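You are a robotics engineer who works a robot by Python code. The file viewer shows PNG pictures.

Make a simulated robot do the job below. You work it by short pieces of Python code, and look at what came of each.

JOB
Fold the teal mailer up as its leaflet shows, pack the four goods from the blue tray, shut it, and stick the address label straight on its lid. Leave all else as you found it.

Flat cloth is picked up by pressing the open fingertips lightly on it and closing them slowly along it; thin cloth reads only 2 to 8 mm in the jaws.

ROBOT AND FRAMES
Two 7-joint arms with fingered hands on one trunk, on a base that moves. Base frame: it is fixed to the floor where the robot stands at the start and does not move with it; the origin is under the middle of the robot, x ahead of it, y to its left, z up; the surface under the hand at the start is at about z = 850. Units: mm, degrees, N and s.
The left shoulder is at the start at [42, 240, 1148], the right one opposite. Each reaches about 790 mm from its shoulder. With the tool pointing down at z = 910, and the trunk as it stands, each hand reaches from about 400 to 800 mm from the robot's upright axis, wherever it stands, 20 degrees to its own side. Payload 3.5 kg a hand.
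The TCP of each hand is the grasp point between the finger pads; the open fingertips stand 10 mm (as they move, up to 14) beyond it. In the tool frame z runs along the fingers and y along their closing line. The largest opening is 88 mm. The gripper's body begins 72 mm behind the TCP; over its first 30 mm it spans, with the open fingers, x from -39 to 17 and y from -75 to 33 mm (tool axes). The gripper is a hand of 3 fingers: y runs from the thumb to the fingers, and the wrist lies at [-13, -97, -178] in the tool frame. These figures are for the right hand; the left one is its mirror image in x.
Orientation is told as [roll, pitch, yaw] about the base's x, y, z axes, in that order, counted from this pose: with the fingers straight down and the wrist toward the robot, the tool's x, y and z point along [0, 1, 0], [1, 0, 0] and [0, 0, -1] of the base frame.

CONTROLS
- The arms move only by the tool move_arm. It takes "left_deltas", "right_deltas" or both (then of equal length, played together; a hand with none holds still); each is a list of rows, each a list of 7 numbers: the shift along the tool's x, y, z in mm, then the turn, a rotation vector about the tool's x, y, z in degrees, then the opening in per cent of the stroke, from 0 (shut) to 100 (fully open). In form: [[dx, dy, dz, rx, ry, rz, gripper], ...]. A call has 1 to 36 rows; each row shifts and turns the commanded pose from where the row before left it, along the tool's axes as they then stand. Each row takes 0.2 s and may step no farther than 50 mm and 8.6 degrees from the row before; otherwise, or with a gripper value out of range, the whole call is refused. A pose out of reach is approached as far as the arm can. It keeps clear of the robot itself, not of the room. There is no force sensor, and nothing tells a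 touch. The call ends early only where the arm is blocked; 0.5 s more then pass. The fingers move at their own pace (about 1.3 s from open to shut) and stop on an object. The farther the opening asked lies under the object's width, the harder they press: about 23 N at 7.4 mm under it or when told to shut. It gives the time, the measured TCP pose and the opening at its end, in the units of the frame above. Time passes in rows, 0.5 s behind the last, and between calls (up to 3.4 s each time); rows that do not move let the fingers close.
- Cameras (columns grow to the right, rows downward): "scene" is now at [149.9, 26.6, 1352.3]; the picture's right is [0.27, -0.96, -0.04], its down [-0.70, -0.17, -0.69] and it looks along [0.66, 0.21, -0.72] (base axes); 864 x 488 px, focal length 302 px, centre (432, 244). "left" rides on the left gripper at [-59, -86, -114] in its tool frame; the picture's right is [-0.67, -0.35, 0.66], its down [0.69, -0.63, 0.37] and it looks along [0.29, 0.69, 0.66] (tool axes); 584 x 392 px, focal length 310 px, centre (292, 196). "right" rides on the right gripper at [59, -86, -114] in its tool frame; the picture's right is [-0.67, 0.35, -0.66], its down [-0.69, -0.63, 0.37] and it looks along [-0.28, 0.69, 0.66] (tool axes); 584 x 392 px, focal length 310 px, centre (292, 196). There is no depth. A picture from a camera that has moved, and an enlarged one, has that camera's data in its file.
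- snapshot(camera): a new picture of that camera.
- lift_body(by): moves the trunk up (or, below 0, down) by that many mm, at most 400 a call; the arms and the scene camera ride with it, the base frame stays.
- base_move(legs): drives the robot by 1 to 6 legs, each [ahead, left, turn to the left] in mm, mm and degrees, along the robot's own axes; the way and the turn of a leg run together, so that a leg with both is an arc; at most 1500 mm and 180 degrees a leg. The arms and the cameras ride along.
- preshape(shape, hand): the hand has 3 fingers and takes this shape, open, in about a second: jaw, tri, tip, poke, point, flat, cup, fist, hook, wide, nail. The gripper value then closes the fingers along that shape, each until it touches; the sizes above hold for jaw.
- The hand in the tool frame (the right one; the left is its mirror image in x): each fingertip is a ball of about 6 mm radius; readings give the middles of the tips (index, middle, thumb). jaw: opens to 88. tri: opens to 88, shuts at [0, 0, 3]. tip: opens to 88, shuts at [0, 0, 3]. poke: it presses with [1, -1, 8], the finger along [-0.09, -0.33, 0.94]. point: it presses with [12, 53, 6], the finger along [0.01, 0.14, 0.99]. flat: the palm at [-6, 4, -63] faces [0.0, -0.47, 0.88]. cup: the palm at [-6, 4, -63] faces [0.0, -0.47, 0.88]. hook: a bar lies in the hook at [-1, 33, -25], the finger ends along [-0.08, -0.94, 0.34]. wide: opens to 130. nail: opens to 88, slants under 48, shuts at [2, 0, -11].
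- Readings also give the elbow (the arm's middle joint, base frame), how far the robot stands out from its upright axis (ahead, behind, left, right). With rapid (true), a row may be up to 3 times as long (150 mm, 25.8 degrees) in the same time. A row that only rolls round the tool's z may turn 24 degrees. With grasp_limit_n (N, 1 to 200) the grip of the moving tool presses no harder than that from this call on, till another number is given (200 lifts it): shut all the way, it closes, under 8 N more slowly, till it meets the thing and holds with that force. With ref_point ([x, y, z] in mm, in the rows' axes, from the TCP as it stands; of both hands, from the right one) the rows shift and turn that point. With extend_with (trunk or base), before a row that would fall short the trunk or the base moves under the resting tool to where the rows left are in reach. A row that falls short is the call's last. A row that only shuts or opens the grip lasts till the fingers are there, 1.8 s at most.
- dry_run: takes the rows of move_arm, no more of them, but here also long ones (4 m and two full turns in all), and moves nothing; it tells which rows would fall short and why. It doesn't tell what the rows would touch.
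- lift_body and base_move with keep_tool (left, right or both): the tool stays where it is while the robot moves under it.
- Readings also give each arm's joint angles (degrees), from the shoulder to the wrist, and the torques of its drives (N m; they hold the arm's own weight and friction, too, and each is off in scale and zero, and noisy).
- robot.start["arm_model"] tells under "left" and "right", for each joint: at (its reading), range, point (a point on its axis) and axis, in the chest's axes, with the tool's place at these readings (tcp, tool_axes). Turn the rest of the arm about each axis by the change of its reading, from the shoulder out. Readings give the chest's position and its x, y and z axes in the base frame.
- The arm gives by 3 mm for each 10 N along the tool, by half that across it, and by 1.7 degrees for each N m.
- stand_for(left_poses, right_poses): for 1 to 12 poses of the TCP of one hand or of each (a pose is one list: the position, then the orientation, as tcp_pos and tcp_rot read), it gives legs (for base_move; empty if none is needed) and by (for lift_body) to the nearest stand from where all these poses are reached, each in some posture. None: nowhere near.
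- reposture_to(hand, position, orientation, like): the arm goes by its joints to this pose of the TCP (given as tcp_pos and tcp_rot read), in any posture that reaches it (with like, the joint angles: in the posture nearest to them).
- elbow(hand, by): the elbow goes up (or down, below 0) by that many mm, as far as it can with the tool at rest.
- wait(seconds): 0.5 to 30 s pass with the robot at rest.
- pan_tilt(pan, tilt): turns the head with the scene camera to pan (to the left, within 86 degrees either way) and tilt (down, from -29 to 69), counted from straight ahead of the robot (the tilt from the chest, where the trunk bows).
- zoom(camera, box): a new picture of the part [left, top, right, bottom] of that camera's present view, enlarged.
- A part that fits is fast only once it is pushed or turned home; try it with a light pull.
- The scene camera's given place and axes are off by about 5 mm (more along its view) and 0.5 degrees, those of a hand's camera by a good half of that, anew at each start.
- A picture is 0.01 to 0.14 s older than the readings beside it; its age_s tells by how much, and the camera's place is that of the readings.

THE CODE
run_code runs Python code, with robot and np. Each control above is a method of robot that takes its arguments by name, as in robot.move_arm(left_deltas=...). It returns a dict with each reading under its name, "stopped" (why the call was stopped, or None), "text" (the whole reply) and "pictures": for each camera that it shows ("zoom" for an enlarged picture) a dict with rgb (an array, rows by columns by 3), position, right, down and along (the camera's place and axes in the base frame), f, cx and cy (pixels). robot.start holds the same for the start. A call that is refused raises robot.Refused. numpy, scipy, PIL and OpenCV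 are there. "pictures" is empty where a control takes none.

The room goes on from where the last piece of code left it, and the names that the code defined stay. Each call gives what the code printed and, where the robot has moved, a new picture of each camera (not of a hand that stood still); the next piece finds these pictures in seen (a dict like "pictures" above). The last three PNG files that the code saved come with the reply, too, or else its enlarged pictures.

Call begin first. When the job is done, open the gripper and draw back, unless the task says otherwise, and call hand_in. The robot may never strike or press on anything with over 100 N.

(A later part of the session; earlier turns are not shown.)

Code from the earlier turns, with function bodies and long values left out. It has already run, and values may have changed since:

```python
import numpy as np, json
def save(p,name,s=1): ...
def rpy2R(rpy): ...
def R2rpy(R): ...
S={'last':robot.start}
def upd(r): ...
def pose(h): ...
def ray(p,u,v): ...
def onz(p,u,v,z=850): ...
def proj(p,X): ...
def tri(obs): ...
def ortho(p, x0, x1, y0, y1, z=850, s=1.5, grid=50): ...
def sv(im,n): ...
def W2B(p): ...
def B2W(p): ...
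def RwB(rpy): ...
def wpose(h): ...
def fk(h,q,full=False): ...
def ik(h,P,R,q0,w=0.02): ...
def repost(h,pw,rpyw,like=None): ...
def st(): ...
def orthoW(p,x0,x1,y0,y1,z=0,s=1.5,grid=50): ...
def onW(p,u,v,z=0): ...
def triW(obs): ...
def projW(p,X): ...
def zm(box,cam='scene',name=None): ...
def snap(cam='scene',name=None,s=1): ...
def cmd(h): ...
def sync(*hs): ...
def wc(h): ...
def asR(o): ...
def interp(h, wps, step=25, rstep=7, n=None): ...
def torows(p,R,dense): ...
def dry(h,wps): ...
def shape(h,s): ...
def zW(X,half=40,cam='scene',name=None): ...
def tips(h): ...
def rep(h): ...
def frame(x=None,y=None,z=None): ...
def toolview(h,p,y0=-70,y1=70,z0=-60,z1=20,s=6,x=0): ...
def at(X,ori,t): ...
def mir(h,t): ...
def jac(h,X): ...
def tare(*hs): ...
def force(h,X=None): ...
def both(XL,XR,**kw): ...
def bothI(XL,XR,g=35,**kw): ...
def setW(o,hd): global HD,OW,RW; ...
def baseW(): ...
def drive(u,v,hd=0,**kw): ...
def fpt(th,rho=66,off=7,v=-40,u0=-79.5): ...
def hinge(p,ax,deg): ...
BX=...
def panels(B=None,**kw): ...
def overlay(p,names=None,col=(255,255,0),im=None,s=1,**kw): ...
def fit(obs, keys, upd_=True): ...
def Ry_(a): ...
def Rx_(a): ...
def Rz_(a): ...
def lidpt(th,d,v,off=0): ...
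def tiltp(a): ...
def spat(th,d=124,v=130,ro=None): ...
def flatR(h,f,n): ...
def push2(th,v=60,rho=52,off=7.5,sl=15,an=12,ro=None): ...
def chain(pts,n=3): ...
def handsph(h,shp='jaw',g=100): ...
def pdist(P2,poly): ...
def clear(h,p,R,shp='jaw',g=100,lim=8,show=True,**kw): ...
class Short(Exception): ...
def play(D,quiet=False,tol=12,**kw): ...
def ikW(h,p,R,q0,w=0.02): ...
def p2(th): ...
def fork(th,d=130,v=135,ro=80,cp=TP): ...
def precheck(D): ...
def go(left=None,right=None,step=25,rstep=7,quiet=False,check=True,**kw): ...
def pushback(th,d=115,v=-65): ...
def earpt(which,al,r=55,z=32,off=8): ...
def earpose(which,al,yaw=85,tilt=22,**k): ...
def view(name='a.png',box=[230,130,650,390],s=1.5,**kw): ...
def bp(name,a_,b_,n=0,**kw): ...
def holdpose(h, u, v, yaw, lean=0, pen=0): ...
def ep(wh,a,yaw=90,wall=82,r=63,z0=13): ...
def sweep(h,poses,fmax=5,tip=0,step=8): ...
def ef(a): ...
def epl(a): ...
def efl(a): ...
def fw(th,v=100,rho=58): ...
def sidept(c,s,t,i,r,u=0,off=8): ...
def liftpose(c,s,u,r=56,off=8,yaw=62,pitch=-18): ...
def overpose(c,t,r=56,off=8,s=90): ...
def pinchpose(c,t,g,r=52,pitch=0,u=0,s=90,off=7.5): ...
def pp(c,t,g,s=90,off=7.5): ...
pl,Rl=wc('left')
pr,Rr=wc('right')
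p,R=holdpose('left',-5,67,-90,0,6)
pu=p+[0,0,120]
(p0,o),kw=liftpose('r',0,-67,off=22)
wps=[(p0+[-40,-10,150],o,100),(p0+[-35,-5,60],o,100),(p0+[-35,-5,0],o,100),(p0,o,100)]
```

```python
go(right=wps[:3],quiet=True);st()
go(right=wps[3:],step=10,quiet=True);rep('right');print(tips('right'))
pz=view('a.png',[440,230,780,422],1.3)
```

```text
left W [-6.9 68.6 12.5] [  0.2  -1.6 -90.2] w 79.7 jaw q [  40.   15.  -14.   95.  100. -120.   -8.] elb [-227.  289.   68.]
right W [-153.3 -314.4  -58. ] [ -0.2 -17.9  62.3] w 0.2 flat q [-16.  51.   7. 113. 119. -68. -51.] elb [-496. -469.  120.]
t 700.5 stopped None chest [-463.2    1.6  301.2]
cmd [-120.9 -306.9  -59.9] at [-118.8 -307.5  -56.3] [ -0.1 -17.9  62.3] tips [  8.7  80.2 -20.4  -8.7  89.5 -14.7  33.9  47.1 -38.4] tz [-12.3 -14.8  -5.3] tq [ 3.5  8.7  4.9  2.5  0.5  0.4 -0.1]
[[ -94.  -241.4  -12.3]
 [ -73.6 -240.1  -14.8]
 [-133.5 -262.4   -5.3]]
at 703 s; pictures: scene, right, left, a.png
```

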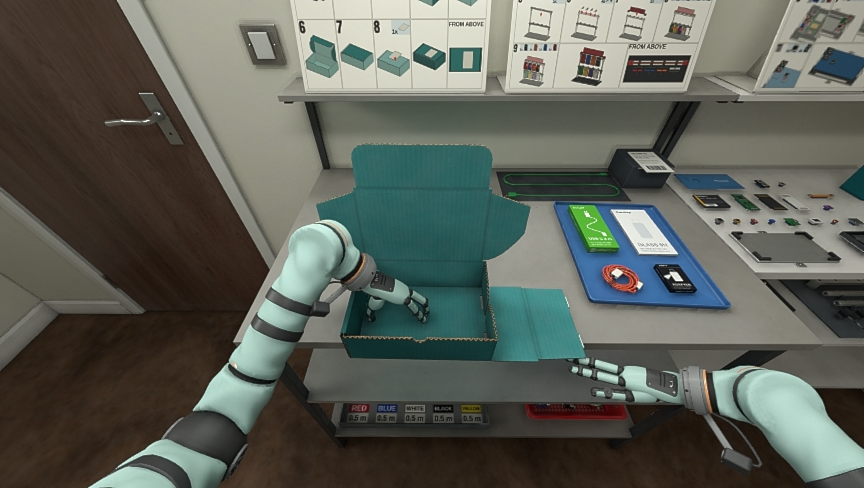

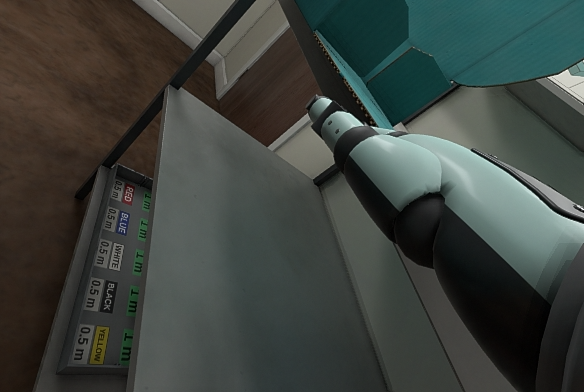

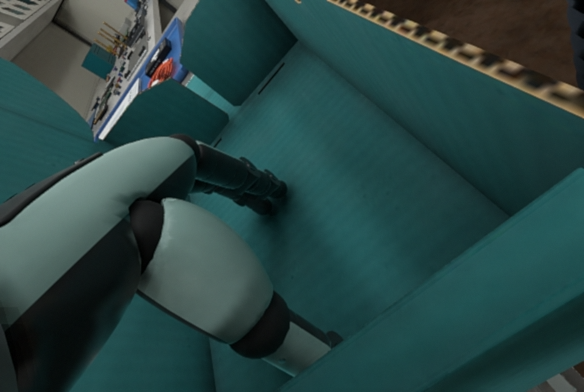

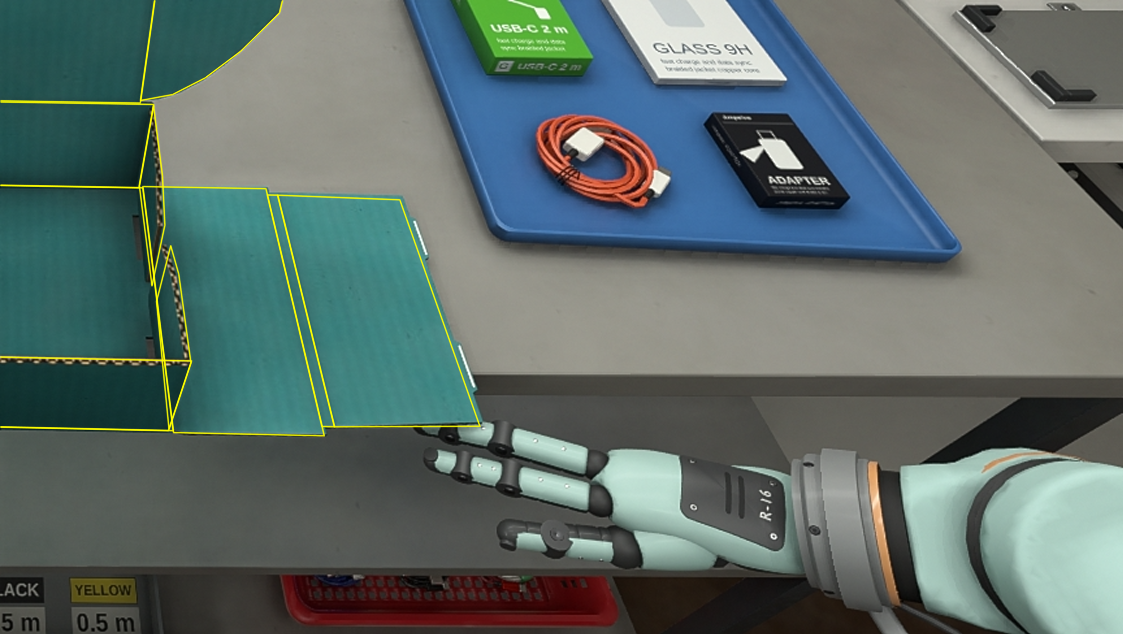

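```python
W_=[]
for s,u,off in [(0,-63,20),(0,-63,8),(4,-63,8),(9,-62,8),(15,-55,8),(22,-42,8),(30,-25,8)]:
    (p,o),kw=liftpose('r',s,u,off=off);W_.append((p,o,100))
go(right=W_,step=10,quiet=True);rep('right');print(force('left'))
pz=view('a.png',[380,200,720,392],1.3,**kw)
```

```text
cmd [ -78.3 -275.8   49.1] at [ -76.6 -278.2   49.2] [ -0.2 -17.8  62.3] tips [ 10.3  81.3 -21.4  -8.7  88.9 -17.2  33.9  47.1 -38.4] tz [ 94.4  92.8 100. ] tq [ 5.5  9.3  6.1  1.8  0.5  0.7 -0.1]
[-0.9 -2.1 15.9]
at 709 s; pictures: scene, right, a.png
```

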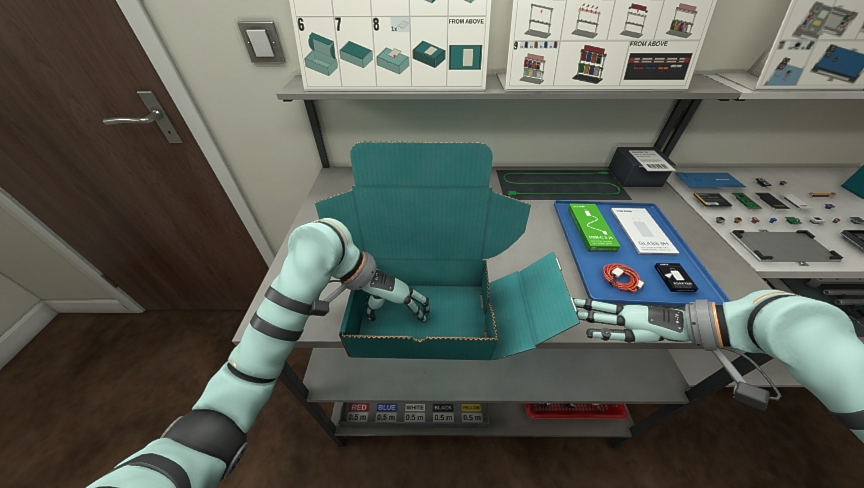

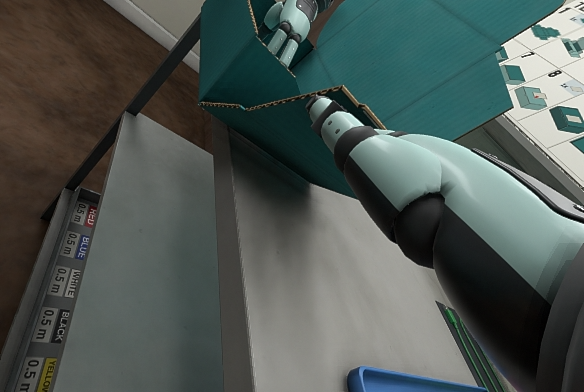

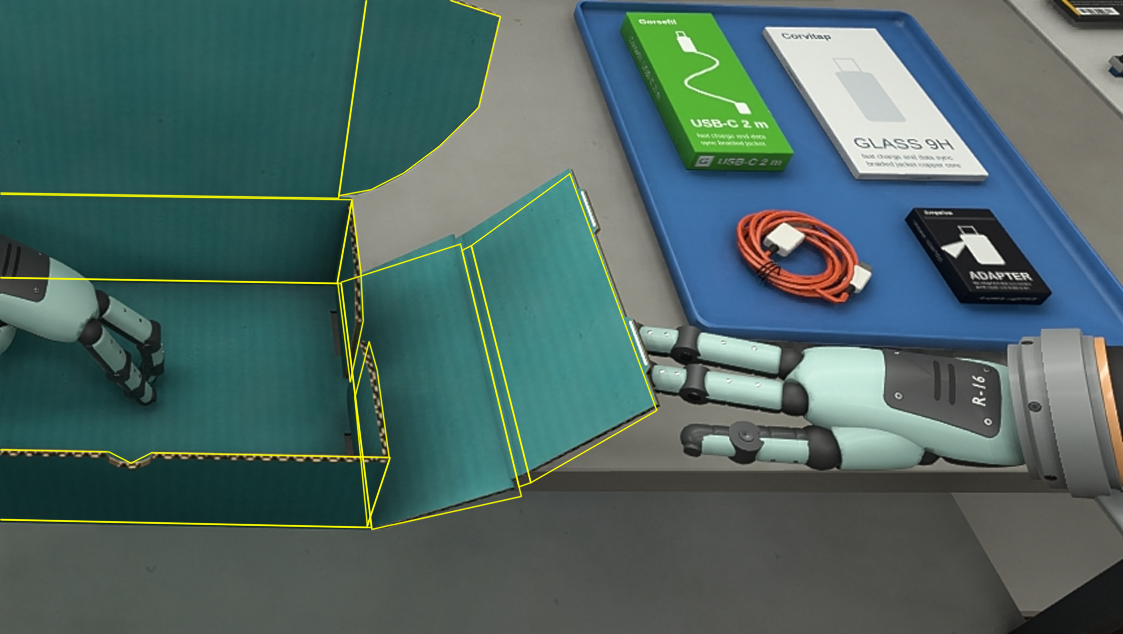

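```python
W_=[]
for s,u,off in [(36,-10,8),(42,0,8),(54,0,8),(66,0,8),(78,0,8),(88,0,8)]:
    (p,o),kw=liftpose('r',s,u,off=off);W_.append((p,o,100))
go(right=W_,step=12,quiet=True);rep('right');print(force('left'))
pz=view('a.png',[300,170,700,396],1.3,**kw)
for t in (20,26,32,38,44,50,56):
    (p,o),kw=overpose('r',t);print(t,p,o,end=' ');clear('right',p,o,'flat',100,8,**kw)
```

```text
cmd [ -50.9 -151.2  100.7] at [ -51.4 -151.8  102.8] [  0.  -18.1  62.2] tips [ 10.3  81.3 -21.4  -8.7  88.9 -17.2  33.9  47.1 -38.4] tz [148.4 146.8 153.9] tq [ 8.4  7.1  5.3  1.5  0.1  0.6 -0.1]
[ 0.3 -1.2 14.6]
20 [ -48.9 -139.5  100.9] [0, np.float64(-13.548387096774194), np.float64(64.51612903225806)] {'index-ir': 3, 'middle-ir': 1}
26 [ -46.5 -133.4   99.7] [0, np.float64(-9.096774193548388), np.float64(67.03225806451613)] {'index-ir': 5, 'middle-ir': 1}
32 [ -43.7 -128.6   96.8] [0, np.float64(-4.64516129032258), np.float64(69.54838709677419)] {'index-ir': 6, 'middle-ir': 1}
38 [ -40.6 -125.3   92.6] [0, np.float64(-0.1935483870967758), np.float64(72.06451612903226)] {'index-ir': 7, 'middle-ir': 1}
44 [ -37.3 -123.7   87.5] [0, np.float64(4.258064516129032), np.float64(74.58064516129032)] {'index-ir': 7, 'middle-ir': 1}
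50 [ -36.7 -122.8   85. ] [0, np.float64(10.666666666666666), np.float64(75.0)] {'index-ir': 8, 'middle-ir': 1}
56 [ -36.5 -123.    83. ] [0, np.float64(17.46666666666667), np.float64(75.0)] {'middle-ir': 1}
at 716 s; pictures: scene, right, a.png
```

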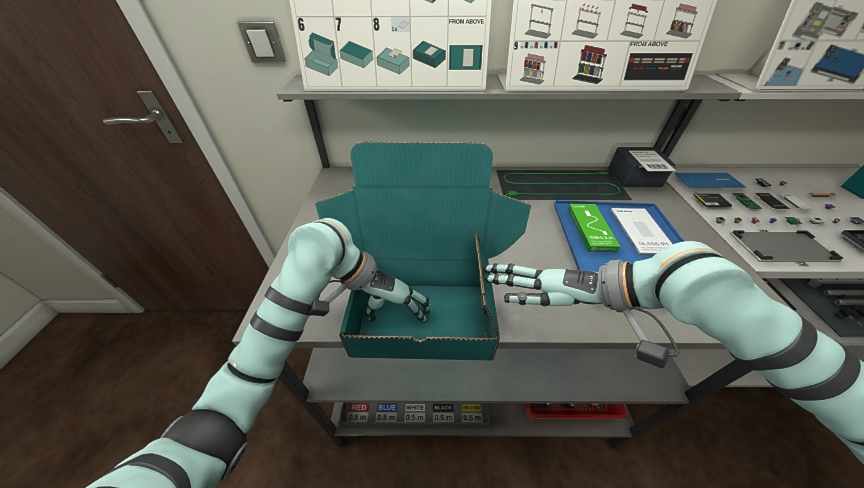

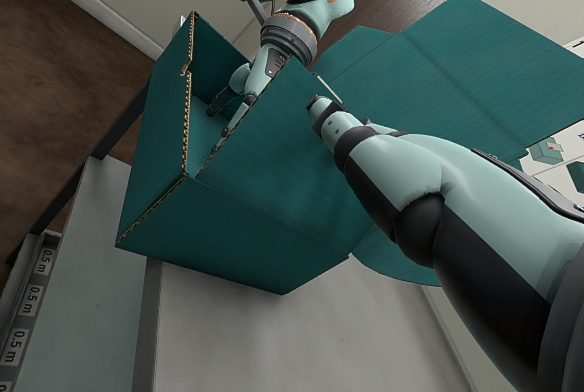

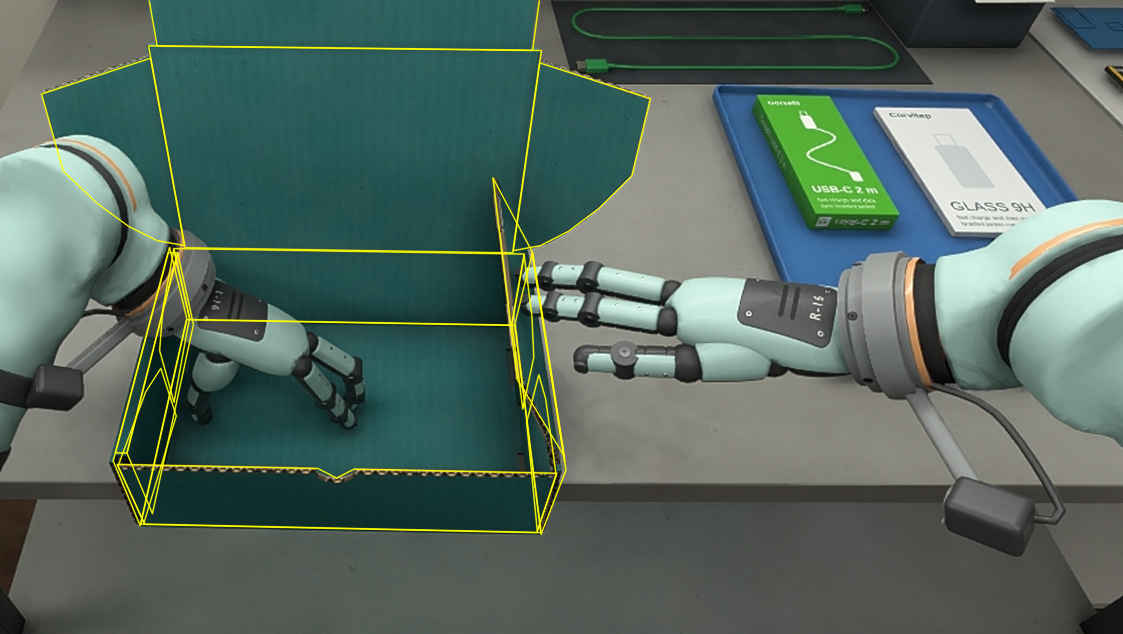

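```python
W_=[]
for t in (20,26,32,38,44,50,56):
    (p,o),kw=overpose('r',t);W_.append((p,o,100))
go(right=W_,step=10,rstep=4,quiet=True);rep('right');print(force('left'))
pz=view('a.png',[300,170,700,396],1.3,**kw)
```

```text
cmd [ -36.5 -123.    83. ] at [ -36.5 -124.8   84.4] [-0.3 17.4 74.7] tips [ 10.3  81.3 -21.4  -7.8  89.  -16.5  33.9  47.1 -38.4] tz [ 80.5  73.6 106.8] tq [13.5  5.9  5.7  0.8  0.1 -0.1 -0.1]
[ 0.3 -1.4 16.6]
at 722 s; pictures: scene, right, a.png
```

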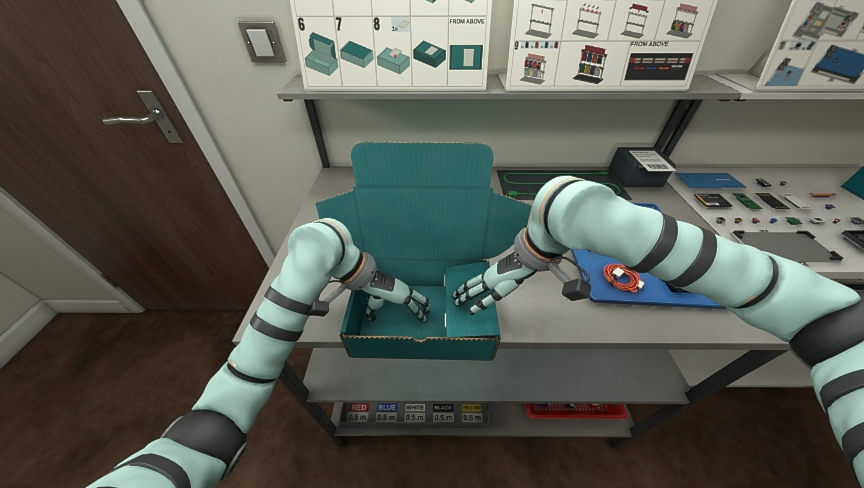

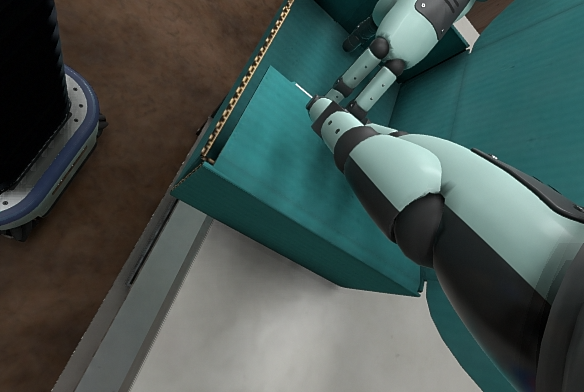

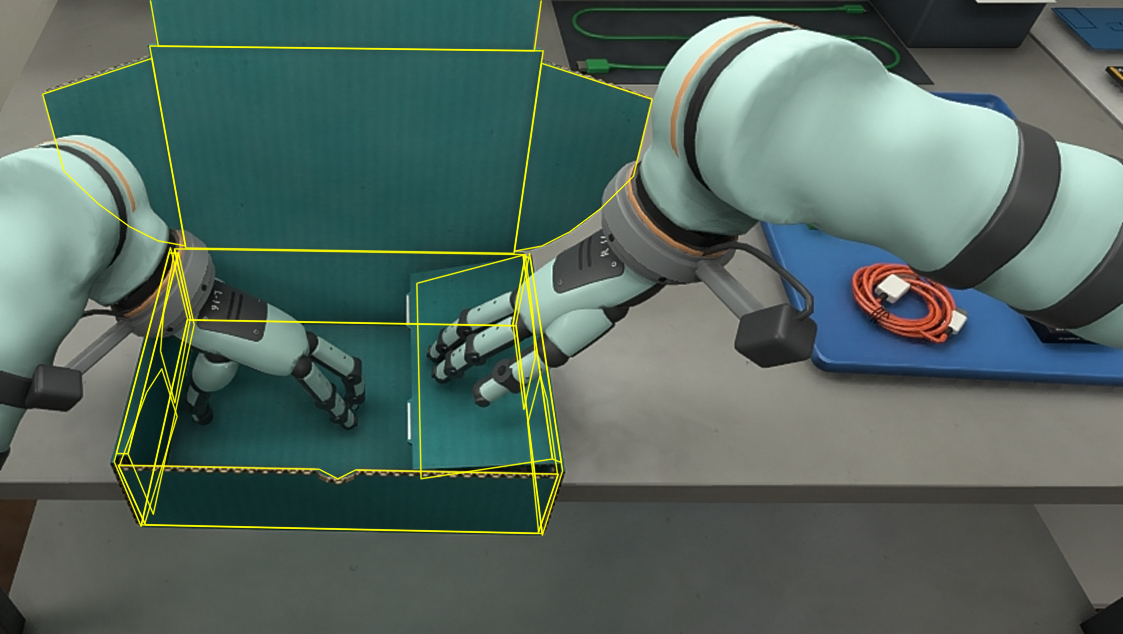

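```python
W_=[]
for t in (44,32,26):
    (p,o),kw=overpose('r',t);W_.append((p,o,100))
W_.append((p+[0,-30,50],o,100))
W_.append(([-5,-130,200],[0,0,88.9],100))
go(right=W_,step=15,rstep=5,quiet=True)
shape('right','jaw');st()
pz=view('a.png',[300,170,700,396],1.3,sr=62,tr=36,ir=36)
```

```text
left W [-6.1 68.  11.1] [  0.2  -1.4 -90.3] w 78.0 jaw q [  41.   15.  -14.   96.  100. -121.   -7.] elb [-228.  290.   62.]
right W [  -4.6 -130.4  202. ] [ 0.  -0.1 88.9] w 83.9 jaw q [ 70.  58. -36. 102. 136. -99.  -1.] elb [-170. -425.  268.]
t 729.4 stopped None chest [-460.6    2.1  299.4]
at 730 s; pictures: scene, right, a.png
```

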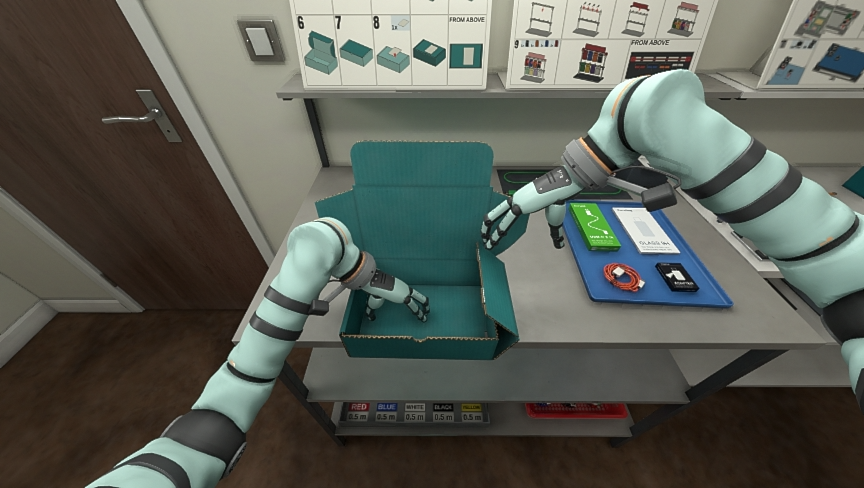

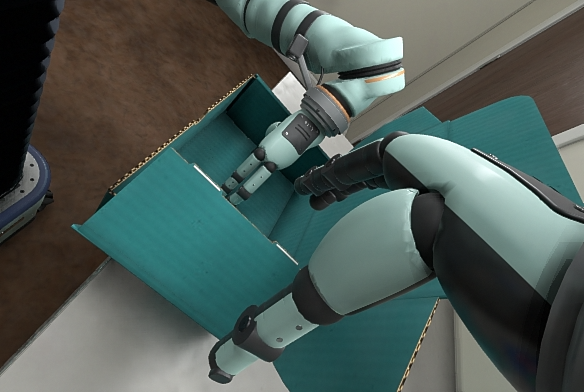

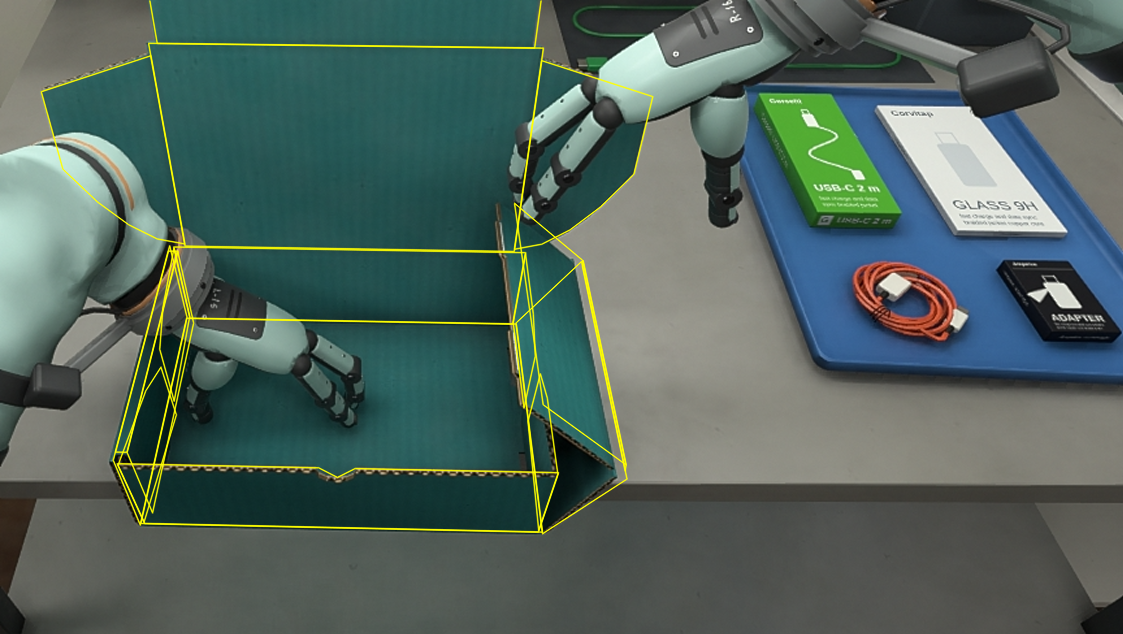

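```python
seq=[(67,38,60),(75,40,60),(83,43,60),(90,45,60),(90,50,60),(90,55,60),(90,60,56),(90,65,51),(90,70,45),(90,75,38),(90,80,29),(90,85,20),(90,90,10)]
for s,t,g in seq:
    p,o,g=pp('r',t,g,s=s);print(s,t,g,p,end=' ');clear('right',p,o,'jaw',g,6,sr=s,tr=t,ir=t)
print(tips('left'))
```

```text
67 38 60 [  -9.4 -126.9  119.8] {'index-ir': 1, 'middle-ir': 1}
75 40 60 [  -9.1 -108.5  114.5] {'index-ir': 1, 'middle-ir': 1}
83 43 60 [ -8.8 -91.1 104.5] {'index-ir': 1, 'middle-ir': 0}
90 45 60 [ -8.5 -78.3  94.6] {'index-ir': 0, 'middle-ir': 0}
90 50 60 [ -8.5 -77.5  85. ] {'thumb-sr': 1, 'thumb-tr': 1, 'thumb-ir': 5, 'index-ir': 0, 'middle-ir': 0}
90 55 60 [ -8.5 -78.2  75.5] {'thumb-sr': 1, 'thumb-tr': 1, 'index-ir': 1, 'middle-ir': 1}
90 60 56 [ -8.5 -78.8  66.2] {'thumb-efr': 3, 'thumb-ebr': 6, 'thumb-sr': 0, 'thumb-tr': 1, 'index-ir': 0, 'middle-ir': 0}
90 65 51 [ -8.5 -80.4  57.6] {'thumb-efr': 2, 'thumb-ebr': 5, 'thumb-sr': 0, 'thumb-tr': 1, 'index-ir': 0, 'middle-ir': 0}
90 70 45 [ -8.6 -83.1  49.7] {'thumb-efr': 2, 'thumb-ebr': 5, 'thumb-sr': 0, 'thumb-tr': 2, 'index-ir': 0, 'middle-ir': 0}
90 75 38 [ -8.7 -86.5  42.9] {'thumb-efr': 2, 'thumb-ebr': 5, 'thumb-sr': 0, 'thumb-tr': 4, 'index-ir': 0, 'middle-ir': 1}
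90 80 29 [ -8.7 -90.1  37.3] {'thumb-efr': 2, 'thumb-ebr': 5, 'thumb-sr': 0, 'thumb-tr': 3, 'index-ir': 1, 'middle-ir': 1}
90 85 20 [ -8.8 -94.4  33.2] {'thumb-efr': 3, 'thumb-ebr': 6, 'thumb-sr': 0, 'thumb-tr': 5, 'index-ir': 0, 'middle-ir': 0}
90 90 10 [ -8.9 -98.9  30.5] {'thumb-efr': 3, 'index-efr': 6, 'thumb-ebr': 6, 'middle-ebr': 5, 'thumb-sr': 0, 'index-ir': 0, 'middle-ir': 0}
[[-11.6  17.7  10.1]
 [  2.3  17.4   9.5]
 [ -7.1 115.4   9.2]]
at 730 s; pictures: none, as the robot has not moved
```

```python
p,o,g=pp('r',38,60,s=67)
go(right=[(p+[0,0,25],o,60)],quiet=True);tare('right')
go(right=[pp('r',t,g,s=s) for s,t,g in seq[:11]],step=8,quiet=True)
rep('right');print(S['last']['right_width'],force('right'),force('left'))
pz=view('a.png',[300,200,640,392],1.3,sr=90,tr=80,ir=80)
```

```text
cmd [ -8.7 -90.1  37.3] at [ -8.8 -88.8  39.6] [ 0.  -0.1 88.9] tips [  5.2  21.5   2.5  -8.5  22.2   2.9  -0.5 -19.5   1.7] tz [37.1 36.7 37.9] tq [14.1  6.2  5.3  1.8  0.  -0.1 -0.1]
33.1 [0.9 1.8 1.5] [-0.3 -2.3 16.3]
at 739 s; pictures: scene, right, a.png
```

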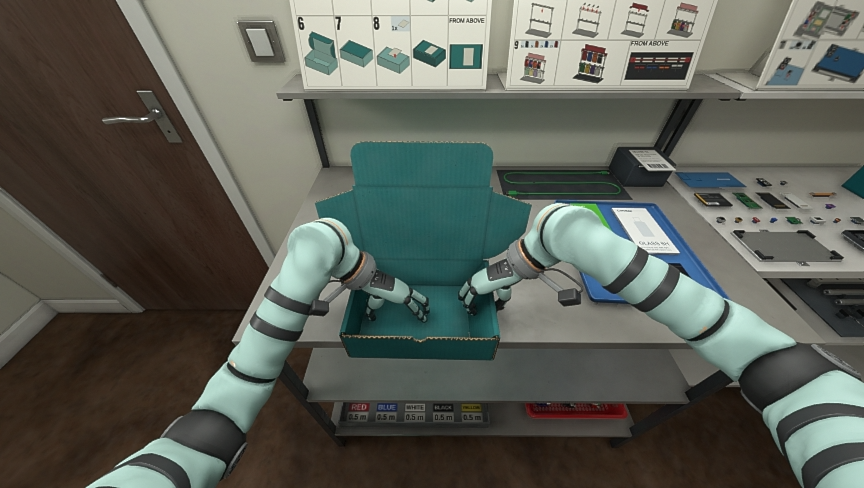

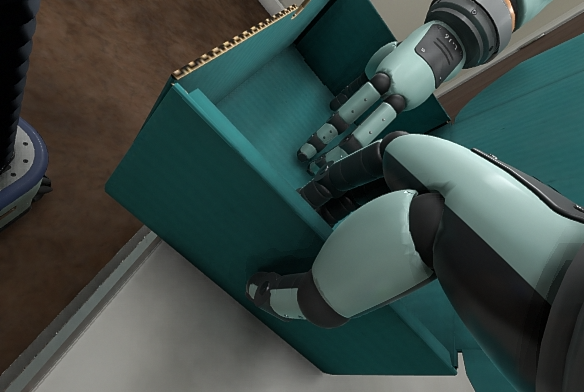

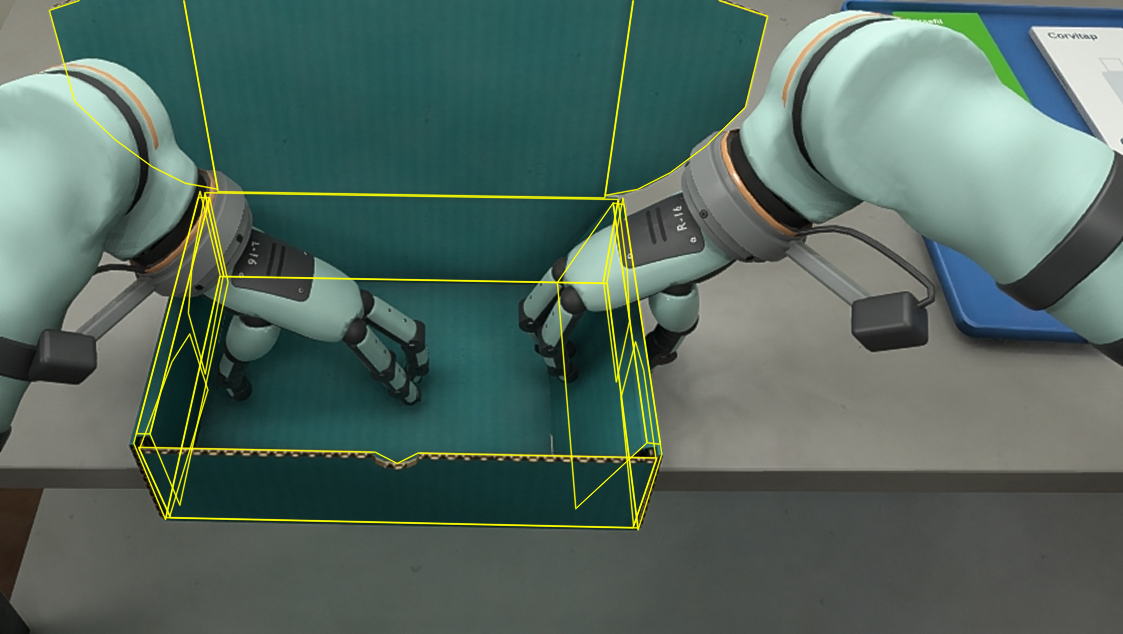

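```python
p,R=wc('right')
go(right=[([-8.8,-92.5,35.5],R,20),([-8.8,-94.5,35.5],R,12)],quiet=True)
rep('right');print(S['last']['right_width'],force('right'))
go(right=[([-8.8,-96,37.5],R,0),([-8.8,-96,37.5],R,0)],quiet=True)
upd(robot.wait(seconds=1))
rep('right');print(S['last']['right_width'],force('right'))
pz=view('a.png',[300,200,640,392],1.3,sr=90,tr=90,ir=90)
pz=zm([140,0,340,135],'left','z1.png')
```

```text
cmd [ -8.8 -94.5  35.5] at [ -8.6 -94.   38.8] [ 0.  -0.3 88.9] tips [  4.7  14.9   2.5  -9.6  16.4   1.8  -0.1 -13.8   2.4] tz [36.4 37.1 36.3] tq [13.2  5.7  5.2  1.  -0.1  0.  -0.2]
19.8 [-0.3  0.4  3.2]
cmd [ -8.8 -96.   37.5] at [ -9.1 -95.4  38.9] [ 0.  -0.3 89. ] tips [  4.7  14.9   2.5 -10.2  15.7   3.1  -0.1 -13.8   2.4] tz [36.5 35.9 36.4] tq [14.6  7.3  6.5  1.5 -0.1 -0.1 -0.1]
19.8 [ 0.1  3.4 -1.2]
at 746 s; pictures: scene, right, a.png, z1.png
```

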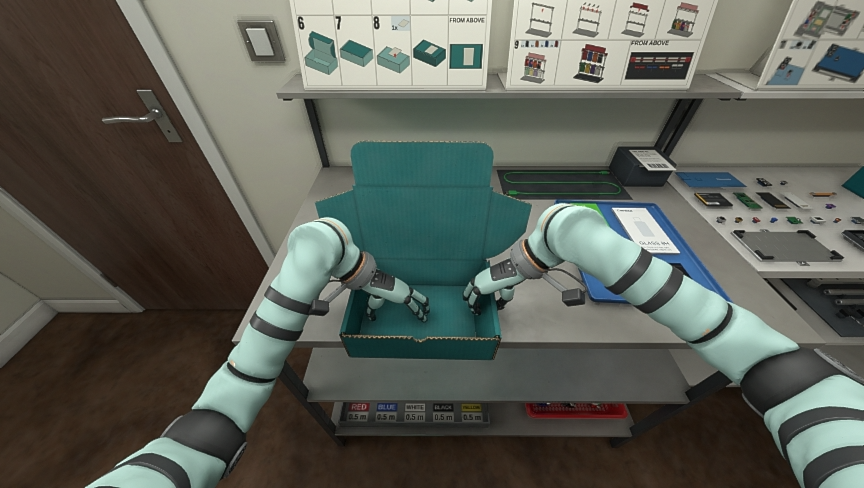

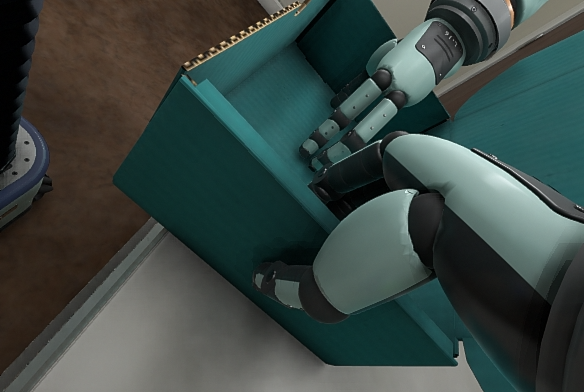

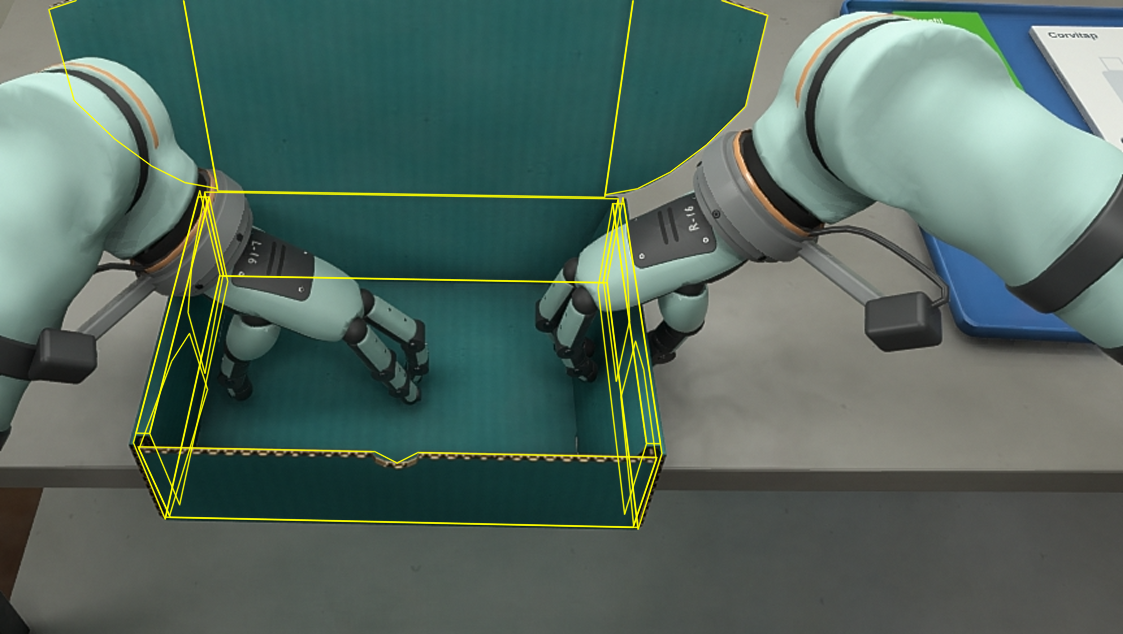

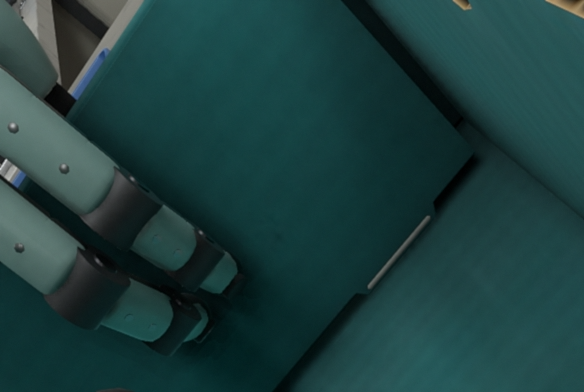

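```python
go(right=[([-8.8,-95,40.5],R,0)],quiet=True)
upd(robot.wait(seconds=1))
rep('right');print(S['last']['right_width'],force('right'),force('left'))
pz=zm([140,0,340,135],'left','z1.png')
```

```text
cmd [ -8.8 -95.   40.5] at [ -8.9 -96.1  41.7] [ 0.1  0.1 88.9] tips [  5.6  11.    1.9  -9.1  12.1   1.6   0.2 -12.6   0.5] tz [39.8 40.1 41.2] tq [18.4  4.2  8.   3.   1.   1.5 -0. ]
16.1 [-0.  -3.9 -6.7] [-0.6 -0.5 18.6]
at 750 s; pictures: scene, z1.png
```

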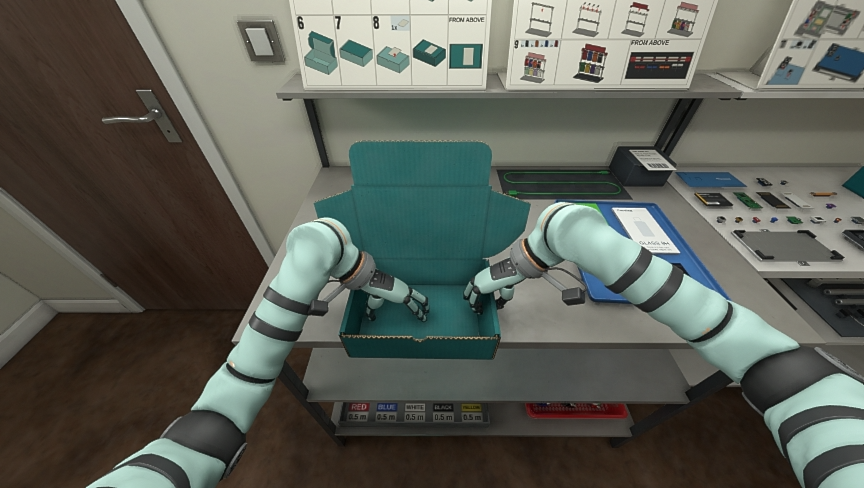

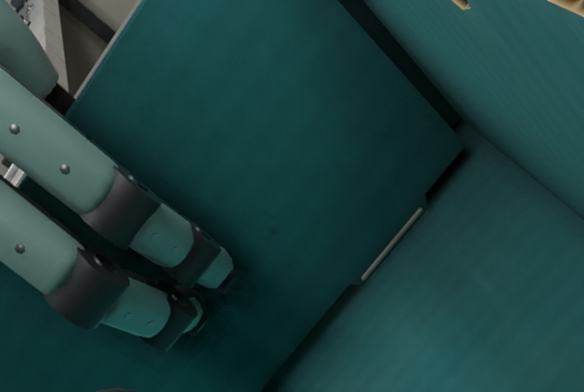

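```python
p,R=wc('right')
R2=Rx_(8)@R
th=np.array([0.2,-12.6,0.5])
p2=p+R@th-R2@th+[0,-1.5,-2]
go(right=[(p2,R2,0)],rstep=3,quiet=True)
upd(robot.wait(seconds=1))
rep('right');print(S['last']['right_width'],force('right'),force('left'))
pz=zm([140,0,340,135],'left','z1.png')
```

```text
cmd [ -8.8 -96.7  40.2] at [ -8.5 -98.3  40.3] [-0.1 -7.8 88.7] tips [ 8.1  8.3  2.5 -7.8  7.8  2.1 -0.5 -8.1  1.2] tz [38.9 39.3 38. ] tq [17.1  4.8  7.1  3.4  1.5  1.4 -0. ]
8.6 [ 2.5 -3.7 -6.3] [-1.6  3.1 17.6]
at 755 s; pictures: scene, right, z1.png
```

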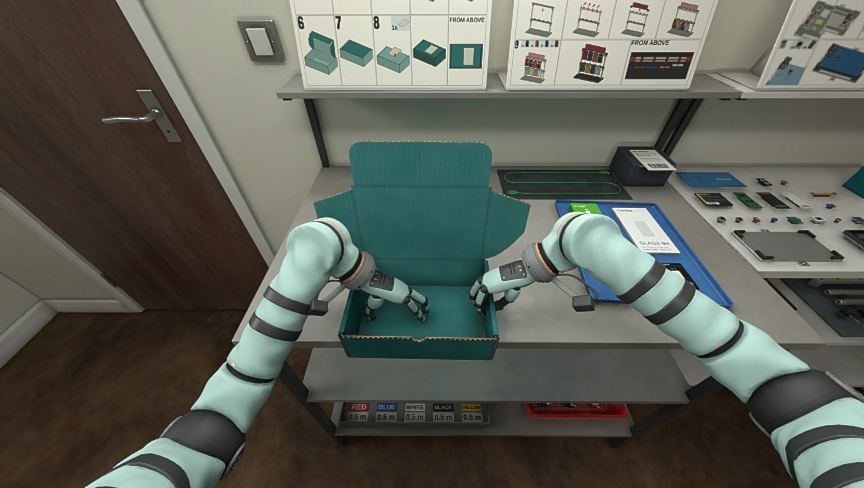

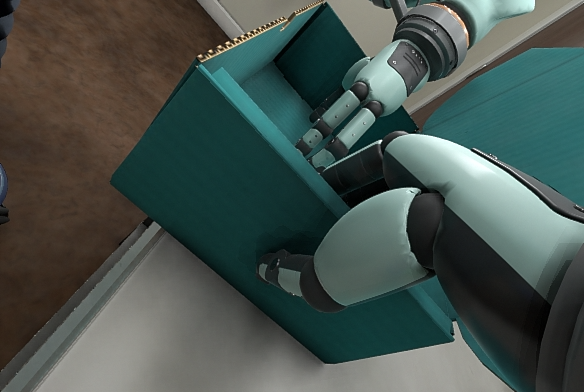

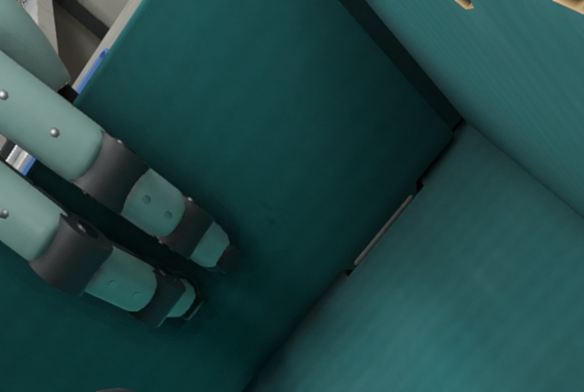

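```python
go(right=[([-8.8,-97.5,37],Rx_(3)@R,0),([-8.8,-97.5,35],R,0)],rstep=3,quiet=True)
rep('right');print(S['last']['right_width'],force('right'),force('left'))
pz=zm([220,30,320,100],'left','z0.png')
p=np.array([-8.8,-97.5,38])
go(right=[(p,R,0),(p,R,15),(p,R,30),(p,R,45)],quiet=True);rep('right')
pz=zm([220,30,320,100],'left','z1.png')
BX.update(sr=90,tr=90,ir=90)
pz=view('a.png',[300,200,640,392],1.3)
```

```text
cmd [ -8.8 -97.5  35. ] at [ -9.3 -97.7  39. ] [-0.3 -0.2 88.9] tips [ 5.3  7.8  2.9 -8.8  8.6  0.3 -0.5 -8.1  1.2] tz [36.1 38.8 37.8] tq [12.8  5.5  4.5  1.6  0.4  0.   0. ]
8.0 [3.  0.2 2.7] [ 1.1 -0.8 16.3]
cmd [ -8.8 -97.5  38. ] at [ -9.8 -97.4  39.2] [-0.2 -0.1 88.9] tips [  4.8  24.4   3.9  -8.8  26.2   4.2   0.1 -25.8   1.7] tz [35.3 35.1 37.5] tq [14.6  5.9  5.6  1.9  0.2  0.3 -0.1]
at 762 s; pictures: scene, right, z0.png, z1.png, a.png
```

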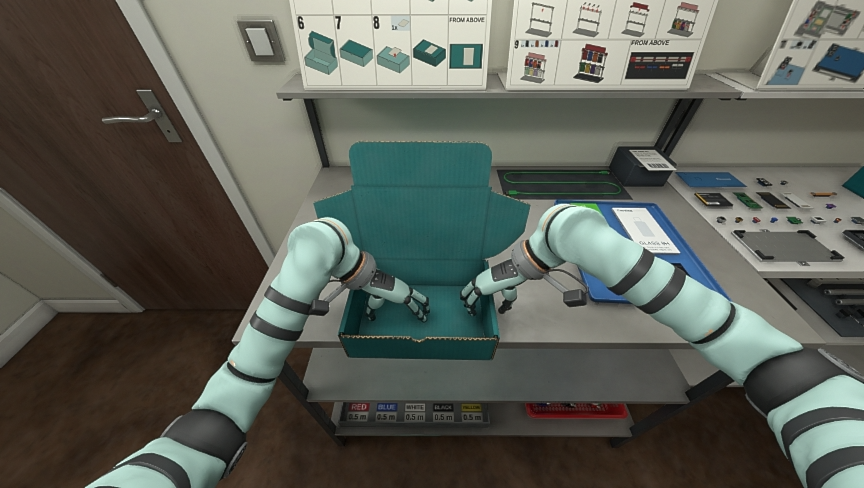

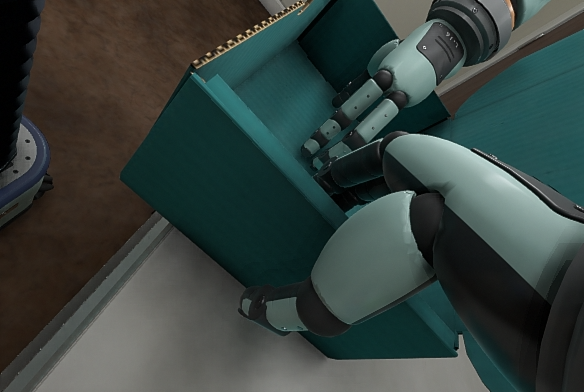

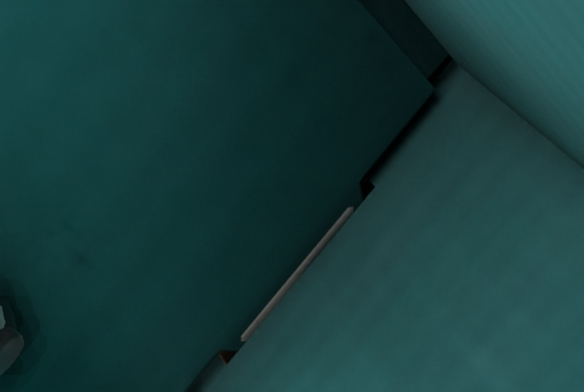

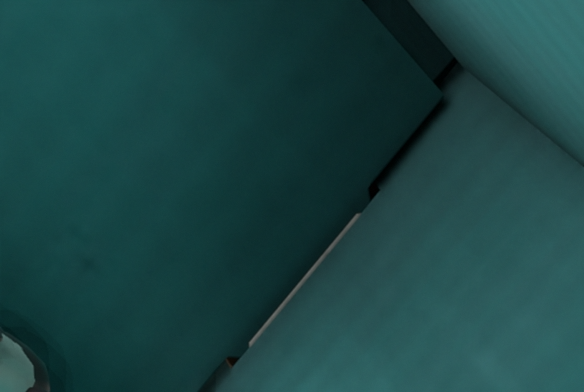

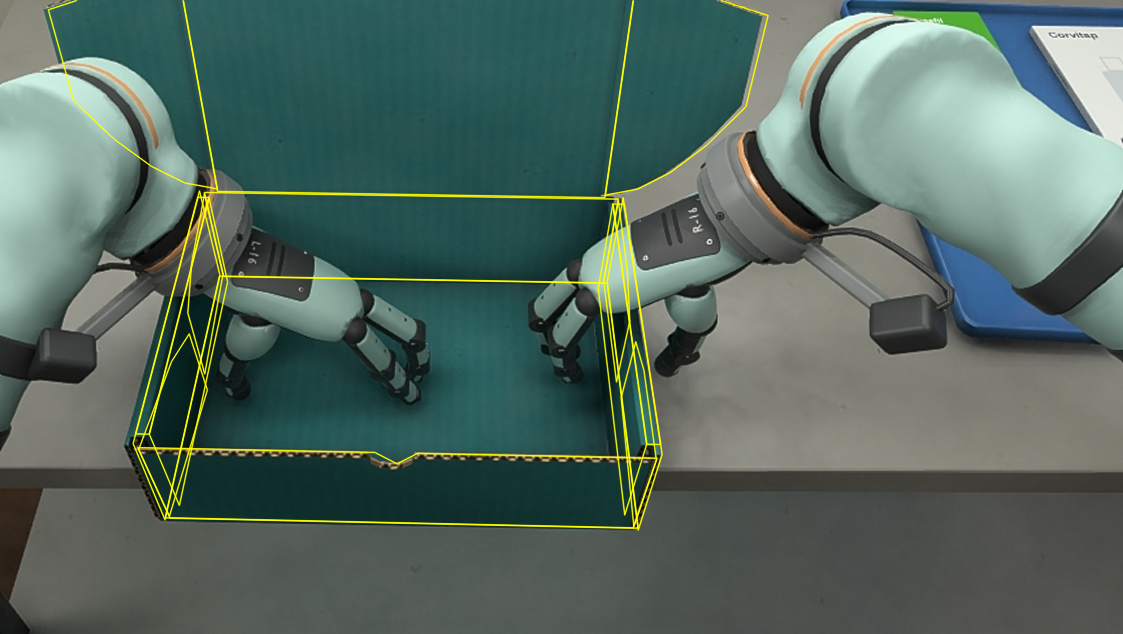

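```python
pl,Rl=wc('left');Rl=rpy2R([0,0,-91.1])
go(left=[(pl+[0,0,15],Rl,100),(pl+[0,0,115],Rl,100),([-4,142.5,120],Rl,50)],quiet=True)
pz=view('a.png',[300,200,640,392],1.3,v=22.8)
go(left=[([-4,142.5,38],Rl,45)],quiet=True)
rep('left')
```

```text
cmd [ -4.  142.5  38. ] at [ -4.2 141.5  37.7] [  0.   -0.2 -91.3] tips [ -4.7  27.2   3.5   8.5  26.4   3.   -0.1 -25.5   1.4] tz [34.3 34.8 36.2] tq [10.5  2.9  3.1  5.3  0.3  0.3  0. ]
at 769 s; pictures: scene, left, a.png
```

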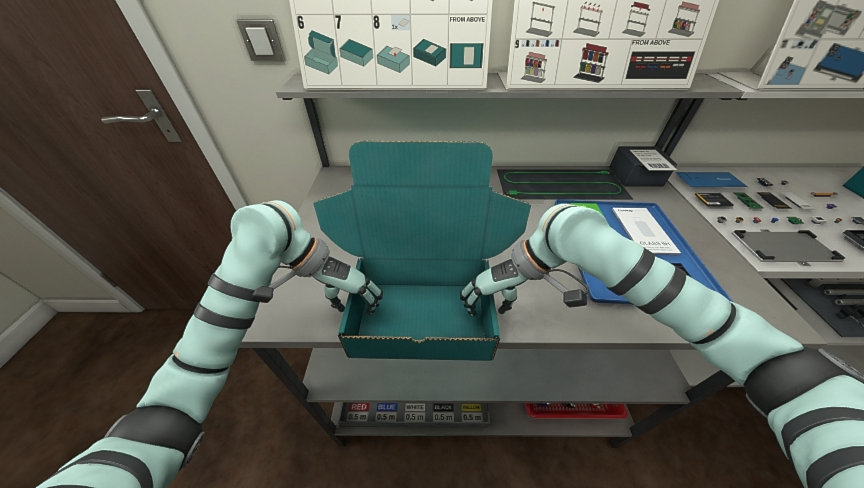

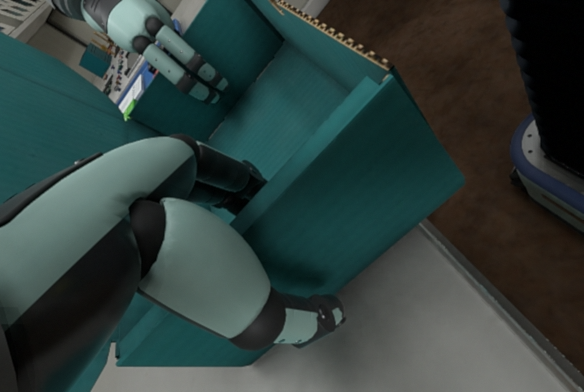

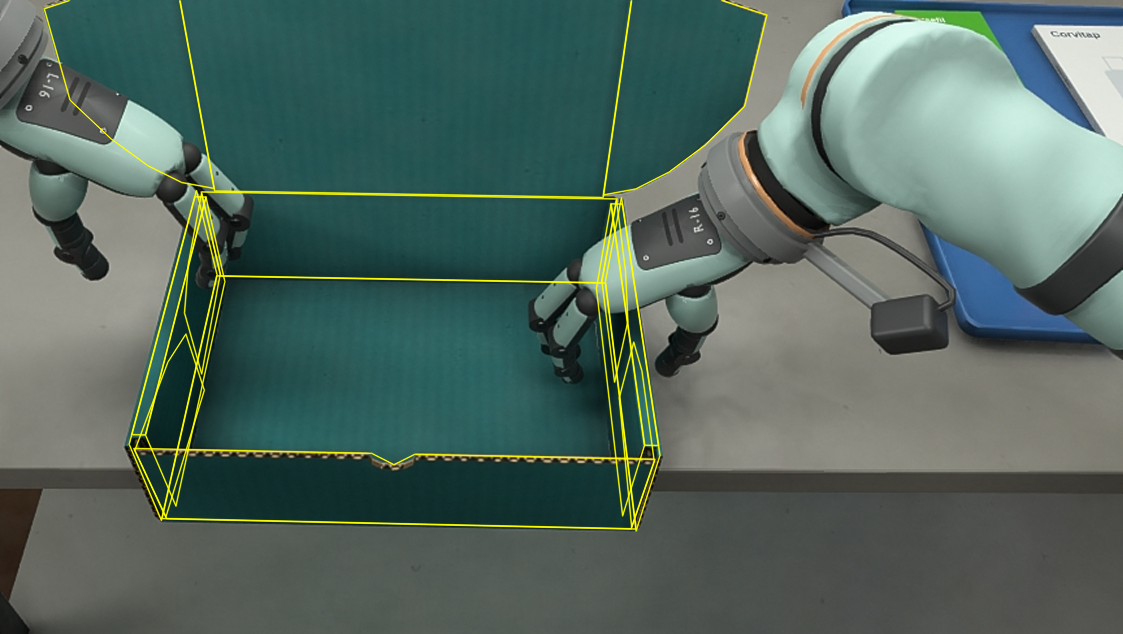

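```python
pl,Rl=wc('left');pr,Rr=wc('right')
go(left=[(pl,Rl,20),(pl,Rl,0)],right=[(pr,Rr,20),(pr,Rr,0)],quiet=True)
print(S['last']['left_width'],S['last']['right_width'])
Rl2=rpy2R([0,0,-90]);Rr2=rpy2R([0,0,90])
dl=np.array([45.7,0,0]);dr_=np.array([50.3,0,0]);up=np.array([0,0,3])
go(left=[(pl+up,Rl,0),(pl+up+dl,Rl2,0),(pl+dl+[0,0,-2],Rl2,0)],right=[(pr+up,Rr,0),(pr+up+dr_,Rr2,0),(pr+dr_+[0,0,-2],Rr2,0)],step=8,quiet=True)
st()
go(left=[(pl+dl,Rl2,0),(pl+dl,Rl2,20),(pl+dl,Rl2,45),(pl+dl+[0,0,90],Rl2,45),(pl+dl+[-40,110,150],Rl2,60)],right=[(pr+dr_,Rr2,0),(pr+dr_,Rr2,20),(pr+dr_,Rr2,45),(pr+dr_+[0,0,90],Rr2,45),(pr+dr_+[-40,-110,150],Rr2,60)],quiet=True)
BX.update(u=43.4,v=22.8,yaw=0)
pz=view('a.png',[280,170,620,362],1.5)
```

```text
8.4 5.7
left W [ 40.  141.9  37.4] [ -0.1  -0.3 -90.3] w 8.4 jaw q [  47.   22.   -7.   86.  111. -128.  -10.] elb [-200.  318.   99.]
right W [ 42.5 -98.4  38.4] [-0.2  0.1 90.1] w 5.8 jaw q [ 58.  41. -39.  87. 115. -91. -20.] elb [-168. -373.  170.]
t 773.9 stopped None chest [-460.2    2.6  298. ]
at 778 s; pictures: scene, right, left, a.png
```

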